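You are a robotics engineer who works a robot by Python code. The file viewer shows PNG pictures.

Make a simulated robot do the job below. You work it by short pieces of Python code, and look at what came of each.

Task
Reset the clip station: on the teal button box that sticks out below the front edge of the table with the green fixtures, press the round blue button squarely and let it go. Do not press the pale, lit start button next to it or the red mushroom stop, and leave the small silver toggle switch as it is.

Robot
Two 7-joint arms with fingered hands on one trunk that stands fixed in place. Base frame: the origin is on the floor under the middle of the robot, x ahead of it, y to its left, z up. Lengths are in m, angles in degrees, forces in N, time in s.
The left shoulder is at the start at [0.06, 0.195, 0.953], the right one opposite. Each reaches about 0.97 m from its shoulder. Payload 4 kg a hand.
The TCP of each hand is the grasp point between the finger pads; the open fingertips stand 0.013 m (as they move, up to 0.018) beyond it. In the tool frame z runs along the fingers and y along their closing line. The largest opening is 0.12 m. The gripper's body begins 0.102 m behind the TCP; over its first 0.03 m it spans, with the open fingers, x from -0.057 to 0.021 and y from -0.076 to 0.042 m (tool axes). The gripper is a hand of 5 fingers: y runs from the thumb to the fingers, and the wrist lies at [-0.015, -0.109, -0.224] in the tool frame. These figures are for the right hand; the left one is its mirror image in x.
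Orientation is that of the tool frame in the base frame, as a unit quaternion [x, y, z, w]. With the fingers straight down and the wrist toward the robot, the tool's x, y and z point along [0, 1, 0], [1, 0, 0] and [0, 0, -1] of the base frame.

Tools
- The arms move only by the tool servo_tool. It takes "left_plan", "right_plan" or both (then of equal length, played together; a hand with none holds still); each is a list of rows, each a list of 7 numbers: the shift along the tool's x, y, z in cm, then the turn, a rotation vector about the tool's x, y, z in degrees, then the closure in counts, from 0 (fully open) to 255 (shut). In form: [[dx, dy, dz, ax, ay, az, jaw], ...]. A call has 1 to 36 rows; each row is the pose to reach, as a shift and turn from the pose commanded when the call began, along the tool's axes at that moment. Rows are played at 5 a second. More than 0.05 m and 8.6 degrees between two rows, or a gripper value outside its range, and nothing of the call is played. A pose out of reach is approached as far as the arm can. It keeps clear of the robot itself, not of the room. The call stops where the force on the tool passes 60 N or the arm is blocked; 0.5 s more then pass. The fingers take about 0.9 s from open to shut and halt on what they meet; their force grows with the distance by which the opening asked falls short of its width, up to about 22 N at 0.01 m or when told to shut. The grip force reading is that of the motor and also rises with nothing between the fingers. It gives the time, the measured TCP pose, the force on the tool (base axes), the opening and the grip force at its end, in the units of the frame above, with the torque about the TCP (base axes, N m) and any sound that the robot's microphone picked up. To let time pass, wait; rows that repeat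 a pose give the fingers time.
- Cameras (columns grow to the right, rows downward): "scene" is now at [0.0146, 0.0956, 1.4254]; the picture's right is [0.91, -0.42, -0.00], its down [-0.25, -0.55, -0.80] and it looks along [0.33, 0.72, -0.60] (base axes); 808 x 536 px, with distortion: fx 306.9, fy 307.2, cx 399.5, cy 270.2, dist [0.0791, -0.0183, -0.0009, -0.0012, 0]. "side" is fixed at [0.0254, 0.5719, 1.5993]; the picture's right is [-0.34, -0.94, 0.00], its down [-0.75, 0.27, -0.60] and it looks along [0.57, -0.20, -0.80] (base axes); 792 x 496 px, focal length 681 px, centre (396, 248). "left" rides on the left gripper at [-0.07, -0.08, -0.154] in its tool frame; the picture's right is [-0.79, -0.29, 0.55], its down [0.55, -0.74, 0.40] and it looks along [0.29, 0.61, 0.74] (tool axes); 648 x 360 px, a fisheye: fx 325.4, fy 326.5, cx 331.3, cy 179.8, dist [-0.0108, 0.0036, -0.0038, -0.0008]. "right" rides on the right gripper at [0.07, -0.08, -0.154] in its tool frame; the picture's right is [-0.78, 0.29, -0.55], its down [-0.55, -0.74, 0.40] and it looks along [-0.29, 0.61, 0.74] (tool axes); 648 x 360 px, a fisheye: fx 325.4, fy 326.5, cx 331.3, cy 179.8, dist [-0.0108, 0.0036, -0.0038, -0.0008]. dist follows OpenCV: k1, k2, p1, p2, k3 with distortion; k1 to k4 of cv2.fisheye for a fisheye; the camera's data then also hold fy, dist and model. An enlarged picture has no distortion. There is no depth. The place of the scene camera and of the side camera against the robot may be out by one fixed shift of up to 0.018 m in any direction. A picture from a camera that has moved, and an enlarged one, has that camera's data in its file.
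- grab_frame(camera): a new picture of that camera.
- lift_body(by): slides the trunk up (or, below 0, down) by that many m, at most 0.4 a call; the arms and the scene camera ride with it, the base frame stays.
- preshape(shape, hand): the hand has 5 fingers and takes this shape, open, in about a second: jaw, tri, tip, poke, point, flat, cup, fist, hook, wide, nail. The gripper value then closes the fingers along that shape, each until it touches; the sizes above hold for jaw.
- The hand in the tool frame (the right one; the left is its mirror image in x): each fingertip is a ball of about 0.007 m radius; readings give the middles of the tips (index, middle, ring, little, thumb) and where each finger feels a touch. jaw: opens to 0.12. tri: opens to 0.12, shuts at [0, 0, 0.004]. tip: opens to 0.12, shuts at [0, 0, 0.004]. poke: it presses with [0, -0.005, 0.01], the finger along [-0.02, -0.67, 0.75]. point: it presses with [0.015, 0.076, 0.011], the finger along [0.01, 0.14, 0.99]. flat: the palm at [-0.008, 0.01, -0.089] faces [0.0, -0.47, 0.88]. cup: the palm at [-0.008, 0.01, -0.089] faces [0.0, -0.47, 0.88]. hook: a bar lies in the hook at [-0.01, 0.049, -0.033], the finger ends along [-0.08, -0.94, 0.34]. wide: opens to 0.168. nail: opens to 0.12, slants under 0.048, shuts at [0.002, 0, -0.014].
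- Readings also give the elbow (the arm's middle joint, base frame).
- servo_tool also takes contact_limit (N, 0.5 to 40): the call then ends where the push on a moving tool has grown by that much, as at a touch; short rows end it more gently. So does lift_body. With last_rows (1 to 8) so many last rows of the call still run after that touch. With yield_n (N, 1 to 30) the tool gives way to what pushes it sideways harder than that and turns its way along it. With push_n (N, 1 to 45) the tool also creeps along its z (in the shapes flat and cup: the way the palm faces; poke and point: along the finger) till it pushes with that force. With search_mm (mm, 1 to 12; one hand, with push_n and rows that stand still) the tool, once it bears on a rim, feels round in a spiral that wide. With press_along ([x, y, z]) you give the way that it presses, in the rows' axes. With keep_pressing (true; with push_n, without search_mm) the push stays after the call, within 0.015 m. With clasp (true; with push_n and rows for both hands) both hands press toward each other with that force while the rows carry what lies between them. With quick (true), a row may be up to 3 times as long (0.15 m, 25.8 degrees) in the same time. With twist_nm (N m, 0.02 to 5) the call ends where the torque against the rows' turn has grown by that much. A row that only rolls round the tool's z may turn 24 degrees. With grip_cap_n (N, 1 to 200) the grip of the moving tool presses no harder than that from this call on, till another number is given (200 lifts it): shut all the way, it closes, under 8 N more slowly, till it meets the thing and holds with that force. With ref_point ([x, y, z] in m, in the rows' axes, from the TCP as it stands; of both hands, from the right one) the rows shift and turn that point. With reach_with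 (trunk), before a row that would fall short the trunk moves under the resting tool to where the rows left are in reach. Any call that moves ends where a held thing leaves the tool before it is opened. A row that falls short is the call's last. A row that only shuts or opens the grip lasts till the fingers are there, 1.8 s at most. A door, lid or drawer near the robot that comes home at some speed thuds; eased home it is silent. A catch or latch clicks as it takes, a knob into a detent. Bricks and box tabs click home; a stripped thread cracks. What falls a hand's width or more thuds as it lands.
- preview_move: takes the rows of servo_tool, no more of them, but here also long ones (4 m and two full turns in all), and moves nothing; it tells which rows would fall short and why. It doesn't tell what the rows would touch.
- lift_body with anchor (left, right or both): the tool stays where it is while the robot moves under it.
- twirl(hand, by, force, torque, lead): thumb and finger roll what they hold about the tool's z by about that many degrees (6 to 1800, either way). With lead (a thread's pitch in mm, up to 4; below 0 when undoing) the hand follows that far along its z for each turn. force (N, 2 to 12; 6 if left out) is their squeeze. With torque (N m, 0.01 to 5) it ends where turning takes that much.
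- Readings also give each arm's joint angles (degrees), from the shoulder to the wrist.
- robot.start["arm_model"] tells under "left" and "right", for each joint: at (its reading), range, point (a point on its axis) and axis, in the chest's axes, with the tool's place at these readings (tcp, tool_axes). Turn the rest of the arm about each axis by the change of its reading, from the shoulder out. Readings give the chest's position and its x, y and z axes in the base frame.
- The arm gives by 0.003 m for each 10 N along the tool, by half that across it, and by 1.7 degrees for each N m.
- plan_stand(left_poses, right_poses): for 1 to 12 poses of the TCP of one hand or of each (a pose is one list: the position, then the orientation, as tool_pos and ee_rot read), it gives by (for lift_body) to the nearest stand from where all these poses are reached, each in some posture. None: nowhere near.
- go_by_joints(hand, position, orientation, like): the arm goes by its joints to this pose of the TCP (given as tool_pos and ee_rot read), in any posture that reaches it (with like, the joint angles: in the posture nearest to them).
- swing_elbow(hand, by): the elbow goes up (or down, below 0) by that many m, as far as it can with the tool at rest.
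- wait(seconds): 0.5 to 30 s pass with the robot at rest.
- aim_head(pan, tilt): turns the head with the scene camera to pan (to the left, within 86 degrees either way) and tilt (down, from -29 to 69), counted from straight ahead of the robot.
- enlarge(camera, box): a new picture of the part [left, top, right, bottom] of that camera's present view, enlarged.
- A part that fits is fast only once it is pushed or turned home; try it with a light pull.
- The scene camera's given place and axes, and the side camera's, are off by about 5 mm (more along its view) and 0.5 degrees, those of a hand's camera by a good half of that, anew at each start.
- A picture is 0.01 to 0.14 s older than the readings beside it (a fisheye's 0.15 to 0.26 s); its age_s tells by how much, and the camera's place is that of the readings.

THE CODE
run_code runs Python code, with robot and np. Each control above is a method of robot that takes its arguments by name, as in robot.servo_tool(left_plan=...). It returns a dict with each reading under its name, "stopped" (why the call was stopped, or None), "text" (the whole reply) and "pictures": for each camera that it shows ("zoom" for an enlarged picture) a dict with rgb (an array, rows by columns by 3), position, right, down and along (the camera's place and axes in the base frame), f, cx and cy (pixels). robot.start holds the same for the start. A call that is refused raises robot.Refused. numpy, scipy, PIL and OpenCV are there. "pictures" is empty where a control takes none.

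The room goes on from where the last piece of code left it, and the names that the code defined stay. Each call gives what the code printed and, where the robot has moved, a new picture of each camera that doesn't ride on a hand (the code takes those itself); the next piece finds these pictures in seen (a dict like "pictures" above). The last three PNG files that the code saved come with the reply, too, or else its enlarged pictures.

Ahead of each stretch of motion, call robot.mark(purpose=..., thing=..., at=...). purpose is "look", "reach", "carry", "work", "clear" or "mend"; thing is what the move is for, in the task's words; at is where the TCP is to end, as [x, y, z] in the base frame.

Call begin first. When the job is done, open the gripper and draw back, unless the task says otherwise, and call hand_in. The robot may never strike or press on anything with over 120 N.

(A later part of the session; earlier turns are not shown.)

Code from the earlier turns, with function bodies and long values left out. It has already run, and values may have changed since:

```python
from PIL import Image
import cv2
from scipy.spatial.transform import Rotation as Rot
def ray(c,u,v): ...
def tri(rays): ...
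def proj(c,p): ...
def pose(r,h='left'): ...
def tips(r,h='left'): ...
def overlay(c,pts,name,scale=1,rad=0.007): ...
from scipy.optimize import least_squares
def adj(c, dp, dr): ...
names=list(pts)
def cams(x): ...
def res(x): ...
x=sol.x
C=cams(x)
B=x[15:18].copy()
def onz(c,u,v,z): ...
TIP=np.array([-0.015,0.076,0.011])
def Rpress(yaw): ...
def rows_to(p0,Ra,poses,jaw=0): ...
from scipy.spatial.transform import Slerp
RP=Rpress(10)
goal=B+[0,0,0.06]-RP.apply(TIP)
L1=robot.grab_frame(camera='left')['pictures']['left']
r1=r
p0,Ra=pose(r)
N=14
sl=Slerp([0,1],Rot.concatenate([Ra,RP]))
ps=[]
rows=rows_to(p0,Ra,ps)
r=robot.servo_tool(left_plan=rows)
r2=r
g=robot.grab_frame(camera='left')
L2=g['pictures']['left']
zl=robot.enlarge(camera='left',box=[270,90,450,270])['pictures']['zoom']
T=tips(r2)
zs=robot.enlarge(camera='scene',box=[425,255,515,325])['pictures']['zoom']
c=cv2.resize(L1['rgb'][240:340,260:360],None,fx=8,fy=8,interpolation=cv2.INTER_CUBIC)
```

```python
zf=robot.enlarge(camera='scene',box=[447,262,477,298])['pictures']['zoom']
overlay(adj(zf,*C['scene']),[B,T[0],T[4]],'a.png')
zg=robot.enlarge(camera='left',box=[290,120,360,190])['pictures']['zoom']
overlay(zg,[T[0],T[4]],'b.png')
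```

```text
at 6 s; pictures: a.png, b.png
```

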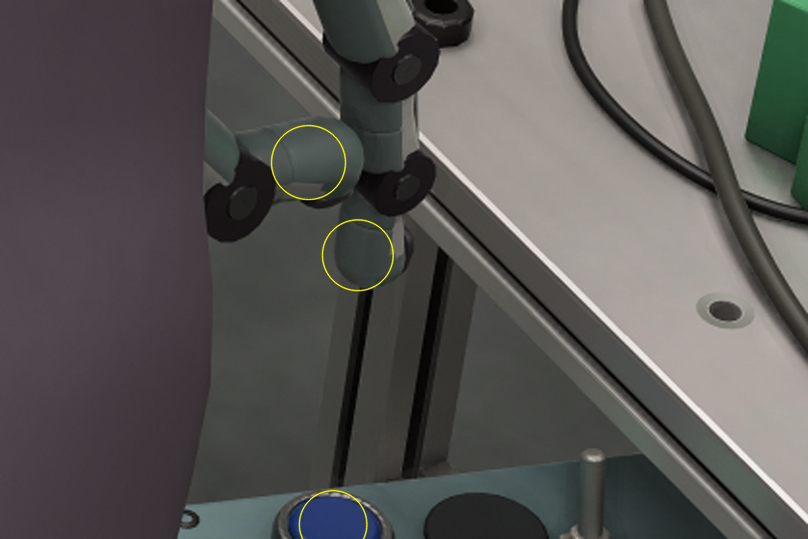

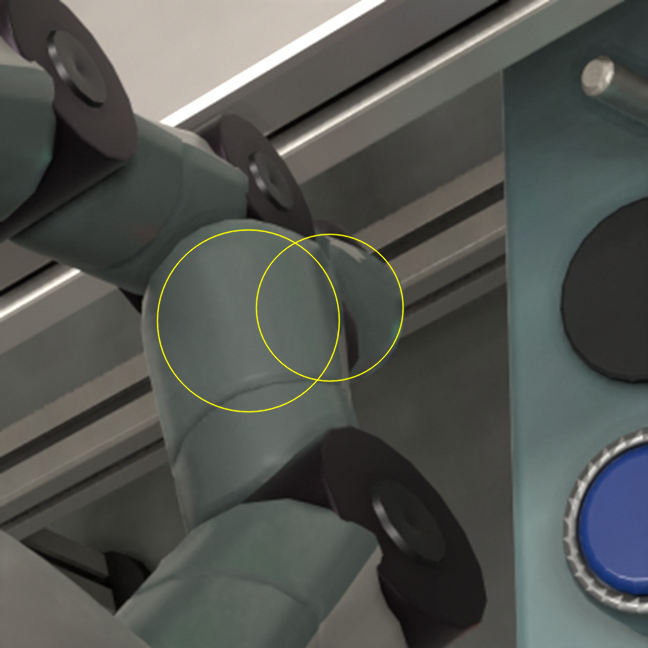

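```python
_,R1=pose(r1);_,R2=pose(r2)
def hadj(c,R,dp,dr):return adj(c,R.apply(dp),R.apply(dr))
ozl={'blue':(341,324),'pale':(429,296),'screwL':(299,435),'screwR':(484,409),'togtip':(319,127),'blank1':(342,222),'blank2':(427,196),'blank3':(410,106)}
oL1={'blue':(293.06,289.06),'pale':(302.9,284.8),'blank1':(293.9,272.7),'blank2':(304.06,269.06)}
ozs={'blue':(308,322),'pale':(337,364),'screwR':(270,409),'togtip':(442,288),'blank1':(387,328),'blank2':(413,371),'blank3':(480,357)}
def res2(x):
    r=list(res(x[:39]));C=cams(x);hp,hr=x[39:42],x[42:45];e1,e2=x[45:48],x[48:51]
    r+=list(hp/0.0025)+list(hr/0.004)+list(e1/0.001)+list(e2/0.002)
    czl=hadj(zl,R2,hp,hr);cL1=adj(hadj(L1,R1,hp,hr),e1,np.zeros(3))
    sc=lambda c:adj(c,C['scene'][0],C['scene'][1]+e2)
    for i,k in enumerate(names):
        p=x[15+3*i:18+3*i]
        if k in ozl:r+=list((proj(czl,p)-ozl[k])/1.5)
        if k in oL1:r+=list((proj(cL1,p)-oL1[k])/0.5)
        if k in ozs:r+=list((proj(sc(zs),p)-ozs[k])/1.5)
    r+=list((proj(hadj(zg,R2,hp,hr),T[0])-(329,304))/5)
    r+=list((proj(sc(zf),T[0])-(369,252))/3)
    return np.array(r)
s2=least_squares(res2,np.r_[x,np.zeros(12)],x_scale=0.01);x2=s2.x
cov=np.linalg.inv(s2.jac.T@s2.jac);print(s2.cost,x2[:15].round(4),x2[39:].round(4))
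for i,k in enumerate(names):print(k,x2[15+3*i:18+3*i].round(4),np.sqrt(np.diag(cov)[15+3*i:18+3*i]).round(4))
B2=x2[15:18].copy();print('tip',T[0],'delta',B2-T[0])
Q=np.array([x2[15+3*i:18+3*i] for i,k in enumerate(names) if k.startswith(('screw','blank'))]);print('normal',np.linalg.svd(Q-Q.mean(0))[2][2])
```

```text
9.691875136002317 [-0.0038 -0.0121  0.0077  0.0005  0.0017  0.0006  0.0013  0.002  -0.
 -0.0013 -0.0041  0.0009 -0.0017  0.0063  0.0052] [-0.0001 -0.0003 -0.0012  0.0023 -0.0022 -0.0009 -0.0009  0.     -0.0004
 -0.      0.0002 -0.0001]
blue [0.4549 0.6415 0.7964] [0.0013 0.0011 0.002 ]
pale [0.4516 0.6169 0.7967] [0.0012 0.001  0.0019]
screwL [0.4361 0.6664 0.7842] [0.0013 0.0012 0.0023]
screwR [0.4225 0.6164 0.7847] [0.0011 0.001  0.002 ]
togtip [0.5058 0.6265 0.808 ] [0.0014 0.0011 0.002 ]
blank1 [0.4891 0.6354 0.7856] [0.0014 0.0011 0.0021]
blank2 [0.4844 0.6105 0.7854] [0.0014 0.001  0.002 ]
blank3 [0.5129 0.6057 0.7855] [0.0015 0.001  0.0021]
tip [0.45544123 0.64291659 0.86652752] delta [-0.00056698 -0.00140876 -0.07009783]
normal [ 0.01231046 -0.00824993 -0.99989019]
at 6 s; pictures: none, as the robot has not moved
```

```python
p0,Ra=pose(r2)
d=B2+[0,0,0.007+0.008]-T[0]
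robot.mark(purpose='reach',thing='round blue button',at=[float(v) for v in p0+d])
ps=[(p0+d*(1-np.cos(np.pi*i/6))/2,Ra) for i in range(1,7)]
r3=robot.servo_tool(left_plan=rows_to(p0,Ra,ps))
T3=tips(r3);print(r3['stopped'],r3['left_tool_pos'],r3['left_ft_force'],T3[0],B2-T3[0])
z3=robot.enlarge(camera='left',box=[280,110,410,240])['pictures']['zoom'];overlay(z3,[B2,T3[0]],'a.png')
z4=robot.enlarge(camera='scene',box=[440,278,490,318])['pictures']['zoom']
C2=cams(x2);overlay(adj(z4,*C2['scene']),[B2,T3[0]],'b.png')
z5=robot.enlarge(camera='scene',box=[360,70,430,180])['pictures']['zoom'];Image.fromarray(z5['rgb']).save('c.png')
```

```text
None [0.3792, 0.6406, 0.8266] [0.0, -0.9, -0.7] [0.45419994 0.63961309 0.81181673] [ 0.0006743   0.00189474 -0.01538705]
at 7 s; pictures: scene, side, a.png, b.png, c.png
```

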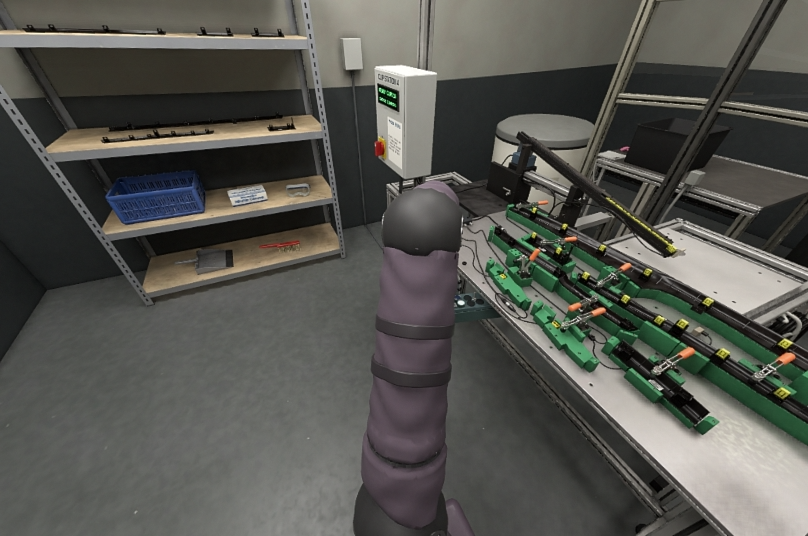

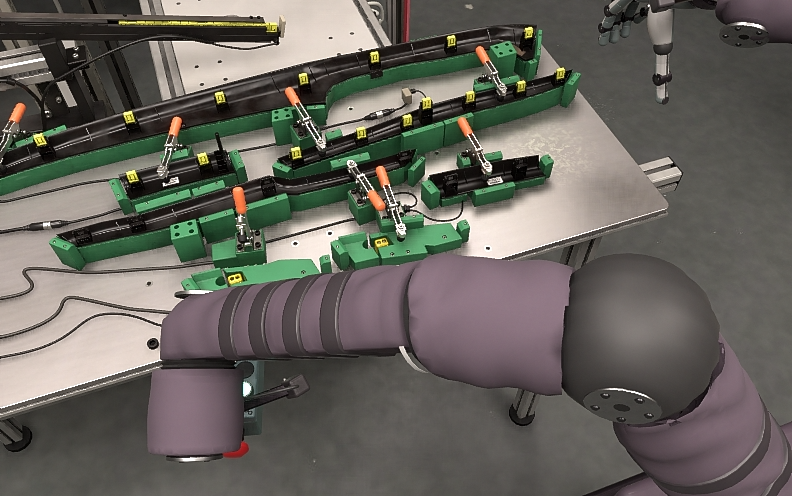

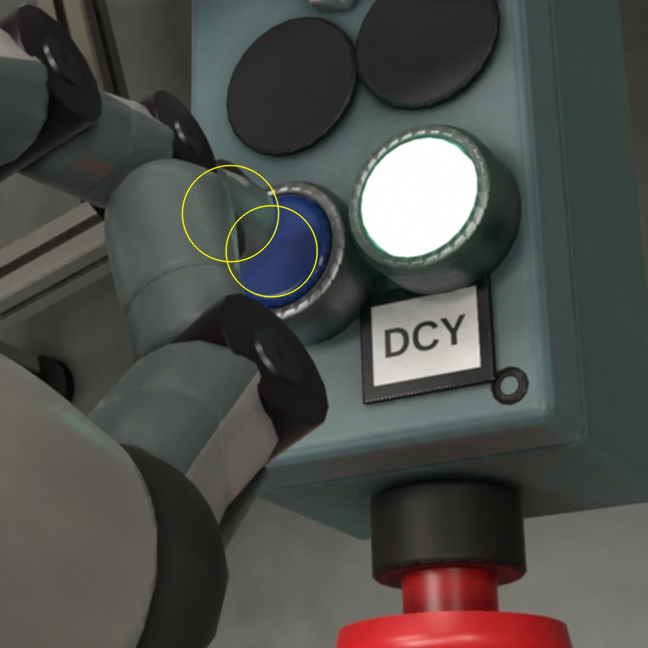

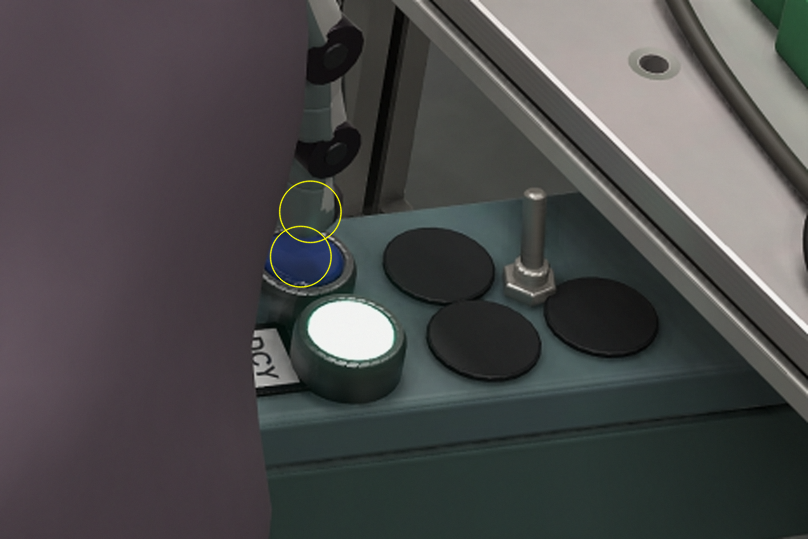

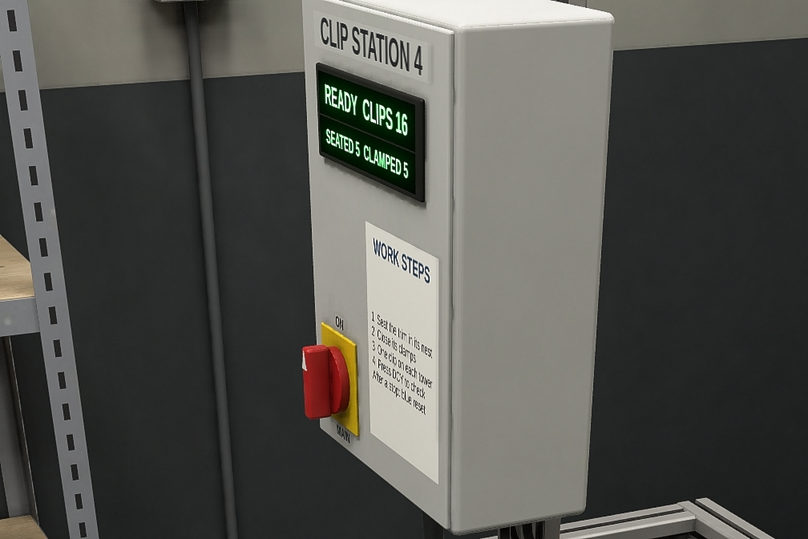

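```python
p0,Ra=pose(r3)
lat=np.array([0.0006,0.0016,0])
dz=[0.003,0.006]+list(np.arange(0.0075,0.0215,0.0015))
ps=[(p0+lat*min(1,(i+1)/2)+[0,0,-z],Ra) for i,z in enumerate(dz)]
robot.mark(purpose='work',thing='round blue button',at=[float(v) for v in p0+lat+[0,0,-0.013]])
r4=robot.servo_tool(left_plan=rows_to(p0,Ra,ps),contact_limit=9)
print(r4['text'])
T4=tips(r4);print(T4[0],B2-T4[0])
z6=robot.enlarge(camera='left',box=[290,120,380,210])['pictures']['zoom'];Image.fromarray(z6['rgb']).save('a.png')
z7=robot.enlarge(camera='scene',box=[440,278,490,318])['pictures']['zoom'];Image.fromarray(z7['rgb']).save('b.png')
z8=robot.enlarge(camera='scene',box=[360,70,430,130])['pictures']['zoom'];Image.fromarray(z8['rgb']).save('c.png')
```

```text
time: 10.6
left_tool_pos: [0.3804, 0.6409, 0.8106]
left_ee_rot: [0.643, 0.763, -0.044, -0.041]
left_ft_force: [-0.9, 0.1, 3.2]
left_torque: [-0.02, -0.21, 0.02]
left_opening: 0.1141
left_grasp_force: 0.0
left_shape: point
left_fingertips: [[-0.0149, 0.0742, 0.0039], [0.0099, -0.0111, -0.069], [0.0236, -0.0138, -0.0749], [0.0372, -0.011, -0.0802], [-0.0196, 0.046, -0.0298]]
left_touch: [[-0.0143, 0.0793, 0.0102], -, -, -, -]
left_joint angles: [19.3, 16.1, -38.7, 94.2, 32.4, 38.9, -68.4]
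left_elbow: [0.1719, 0.3716, 1.2396]
right_tool_pos: [0.6164, 0.0099, 1.0248]
right_ee_rot: [0.707, 0.707, -0.002, 0.0]
right_ft_force: [1.0, -0.2, -1.3]
right_torque: [-0.03, -0.01, 0.03]
right_opening: 0.1198
right_grasp_force: 0.1
right_shape: jaw
right_fingertips: [[0.006, 0.0674, 0.0055], [-0.0118, 0.0672, 0.0057], [-0.028, 0.0683, 0.0003], [-0.0428, 0.0688, -0.018], [0.0, -0.067, 0.0013]]
right_joint angles: [-42.6, 23.6, -7.4, 95.2, -45.4, 48.7, 56.8]
right_elbow: [0.1907, -0.1929, 1.2807]
left joints allow a turn about the tool's z of: [160.0, -200.0]
trunk travel left (down, up): [-0.375, 0.215]
chest position: [0.0014, 0.0019, 0.9512]
chest axes: [[1.0, -0.0001, -0.0013], [0.0001, 1.0, -0.0012], [0.0013, 0.0012, 1.0]]
head pan, tilt: [65.3, 37.2]
heard: click
stopped in row 12 (left hand): the force on the tool changed by as much as was asked; the commanded pose now lies on the row's line, as far along as the tool got
[0.45504881 0.63866826 0.79773787] [-0.00017457  0.00283957 -0.00130819]
at 11 s; pictures: scene, side, a.png, b.png, c.png
```

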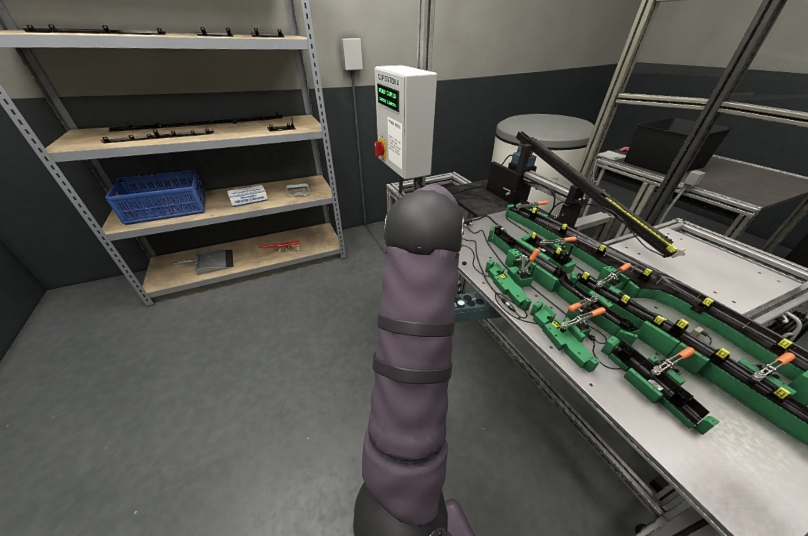

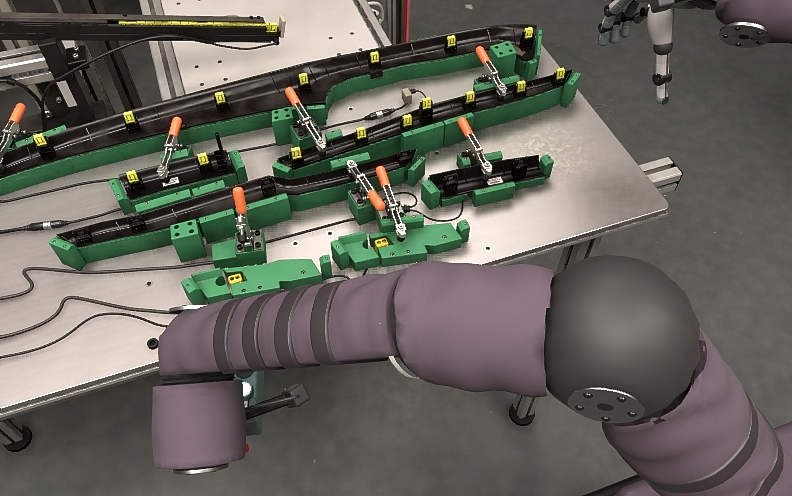

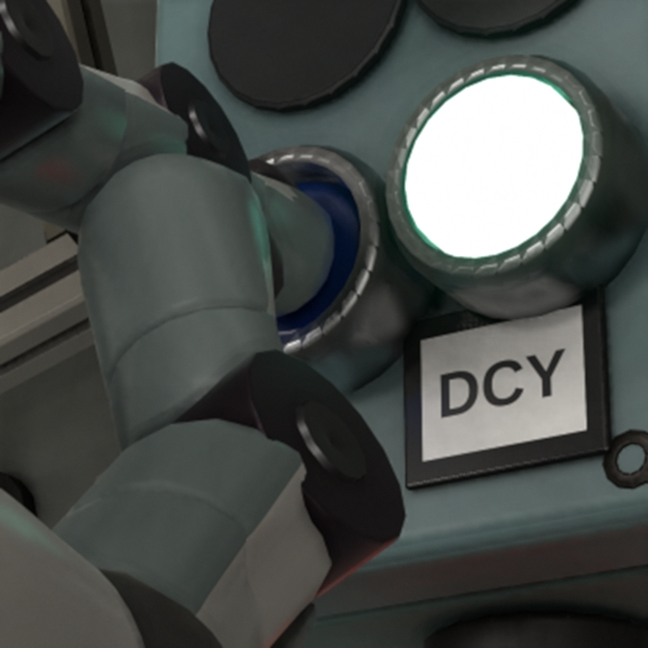

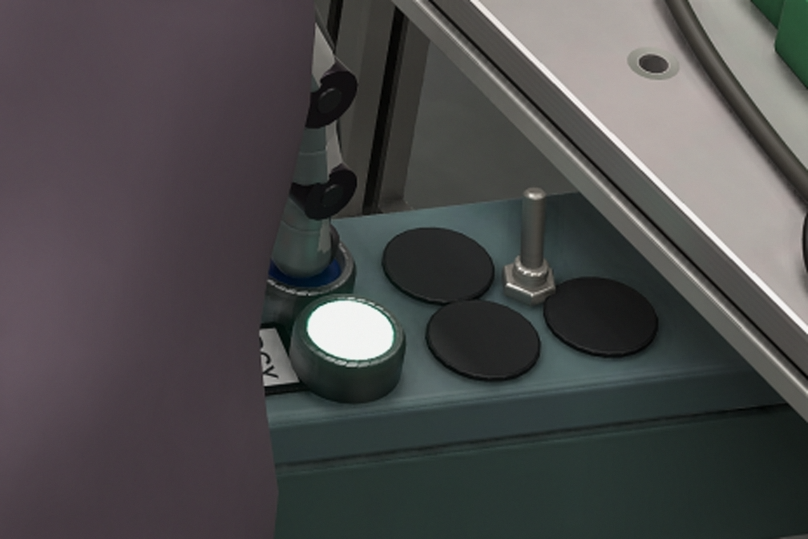

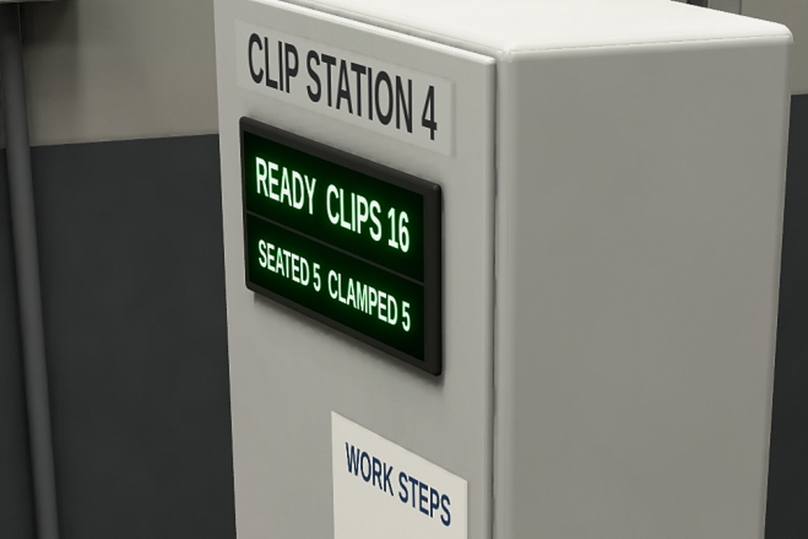

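```python
p0,Ra=pose(r4)
end=p0+np.array([-0.06,-0.07,0.17])
robot.mark(purpose='clear',thing='round blue button',at=[float(v) for v in end])
N=10;ps=[]
for i in range(1,N+1):
    s=(1-np.cos(np.pi*i/N))/2
    h=max(0,(s-0.2)/0.8)**1.6
    ps.append((p0+(end-p0)*np.array([h,h,s]),Ra))
r5=robot.servo_tool(left_plan=rows_to(p0,Ra,ps))
print(r5['text'])
Ln=robot.grab_frame(camera='left')['pictures']['left'];u=proj(Ln,B2);print(u)
z9=robot.enlarge(camera='left',box=[int(u[0]-55),int(u[1]-60),int(u[0]+65),int(u[1]+60)])['pictures']['zoom'];Image.fromarray(z9['rgb']).save('a.png')
z10=robot.enlarge(camera='scene',box=[425,275,505,335])['pictures']['zoom'];Image.fromarray(z10['rgb']).save('b.png')
z11=robot.enlarge(camera='scene',box=[360,70,430,130])['pictures']['zoom'];Image.fromarray(z11['rgb']).save('c.png')
```

```text
time: 13.0
left_tool_pos: [0.3233, 0.5719, 0.9805]
left_ee_rot: [0.643, 0.763, -0.047, -0.05]
left_ft_force: [0.7, -0.3, 0.0]
left_torque: [0.04, 0.03, 0.01]
left_opening: 0.1141
left_grasp_force: 0.1
left_shape: point
left_fingertips: [[-0.0143, 0.0746, 0.0042], [0.0099, -0.0111, -0.069], [0.0236, -0.0138, -0.0749], [0.0372, -0.011, -0.0802], [-0.0196, 0.046, -0.0298]]
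left_joint angles: [4.8, -17.9, -28.8, 107.7, -14.2, 50.3, -25.7]
left_elbow: [-0.0208, 0.3226, 1.2717]
right_tool_pos: [0.6163, 0.0105, 1.0247]
right_ee_rot: [0.707, 0.707, -0.002, 0.0]
right_ft_force: [0.7, -0.3, 0.0]
right_torque: [0.0, 0.0, -0.02]
right_opening: 0.1198
right_grasp_force: 0.0
right_shape: jaw
right_fingertips: [[0.006, 0.0674, 0.0055], [-0.0118, 0.0672, 0.0057], [-0.028, 0.0683, 0.0003], [-0.0428, 0.0688, -0.018], [0.0, -0.067, 0.0013]]
right_joint angles: [-42.6, 23.7, -7.4, 95.1, -45.4, 48.7, 56.7]
right_elbow: [0.1915, -0.1894, 1.2795]
left joints allow a turn about the tool's z of: [90.0, -170.0]
trunk travel left (down, up): [-0.375, 0.215]
chest position: [0.0011, 0.0018, 0.9513]
chest axes: [[1.0, 0.0, -0.001], [0.0, 1.0, -0.0012], [0.001, 0.0012, 1.0]]
head pan, tilt: [65.3, 37.2]
[341.84585705 188.18178571]
at 13 s; pictures: scene, side, a.png, b.png, c.png
```

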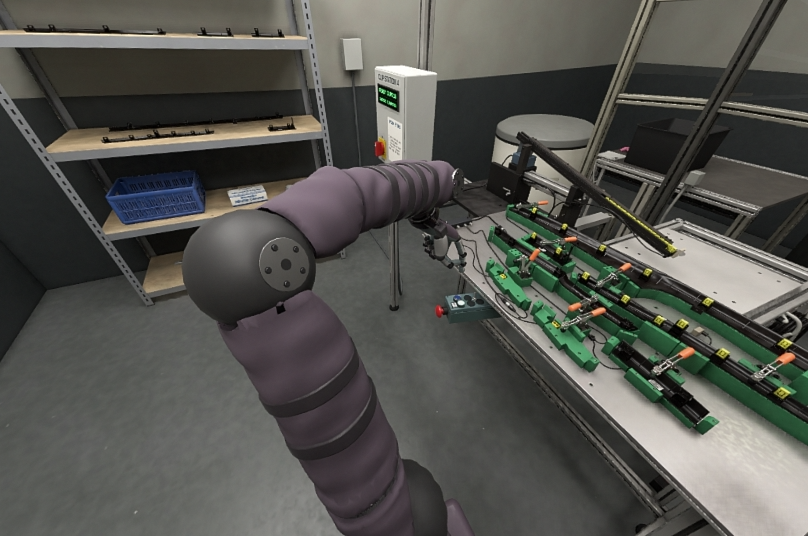

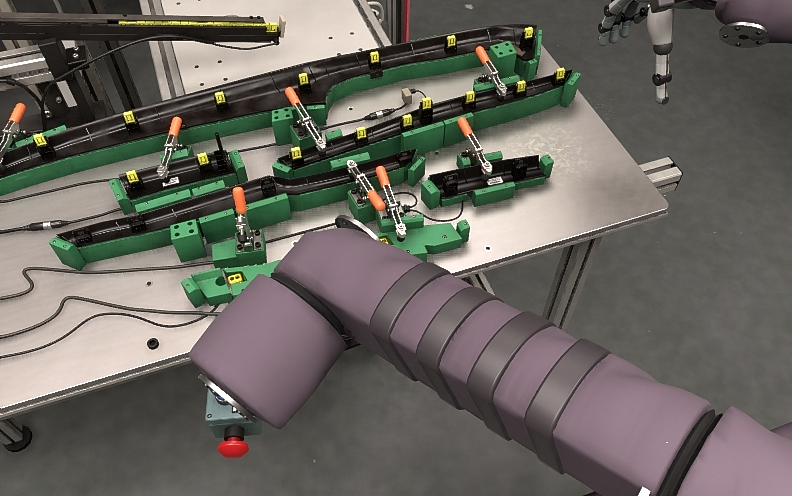

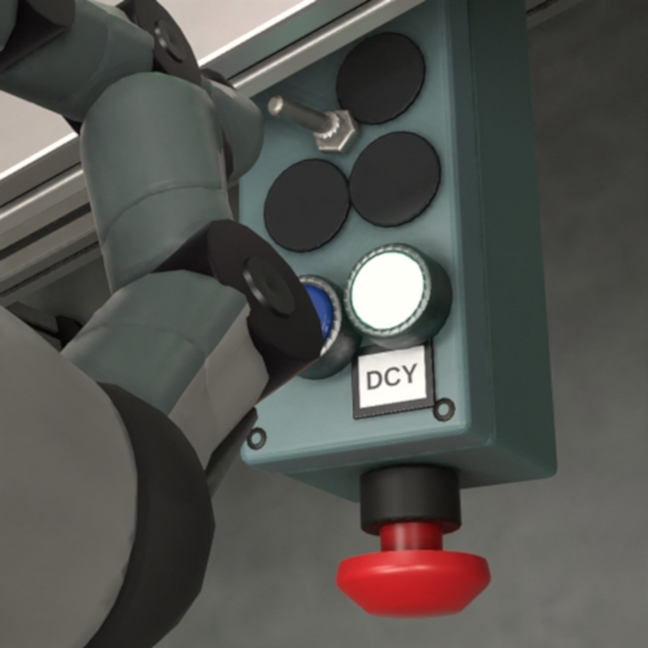

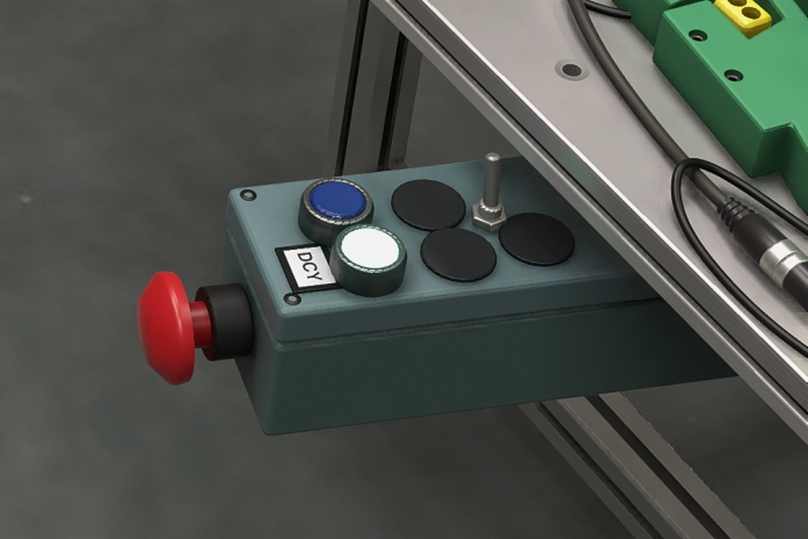

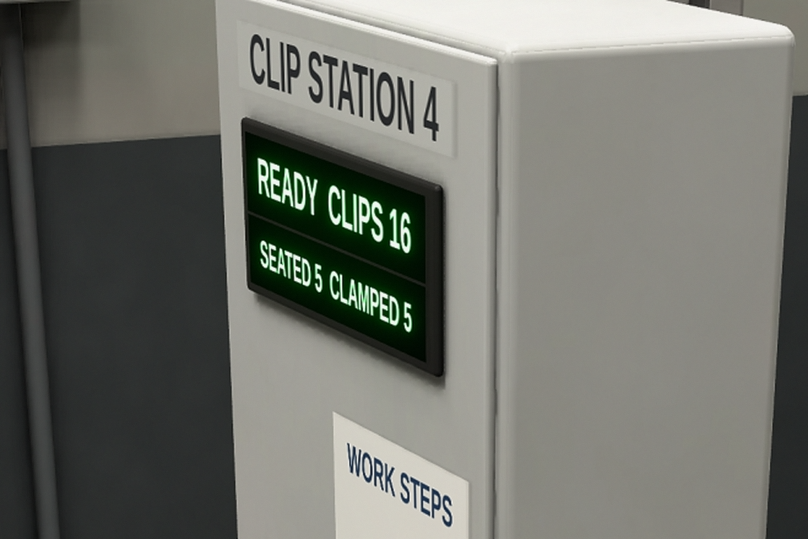

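Request:
hand_in()

```text
Handed in.
```

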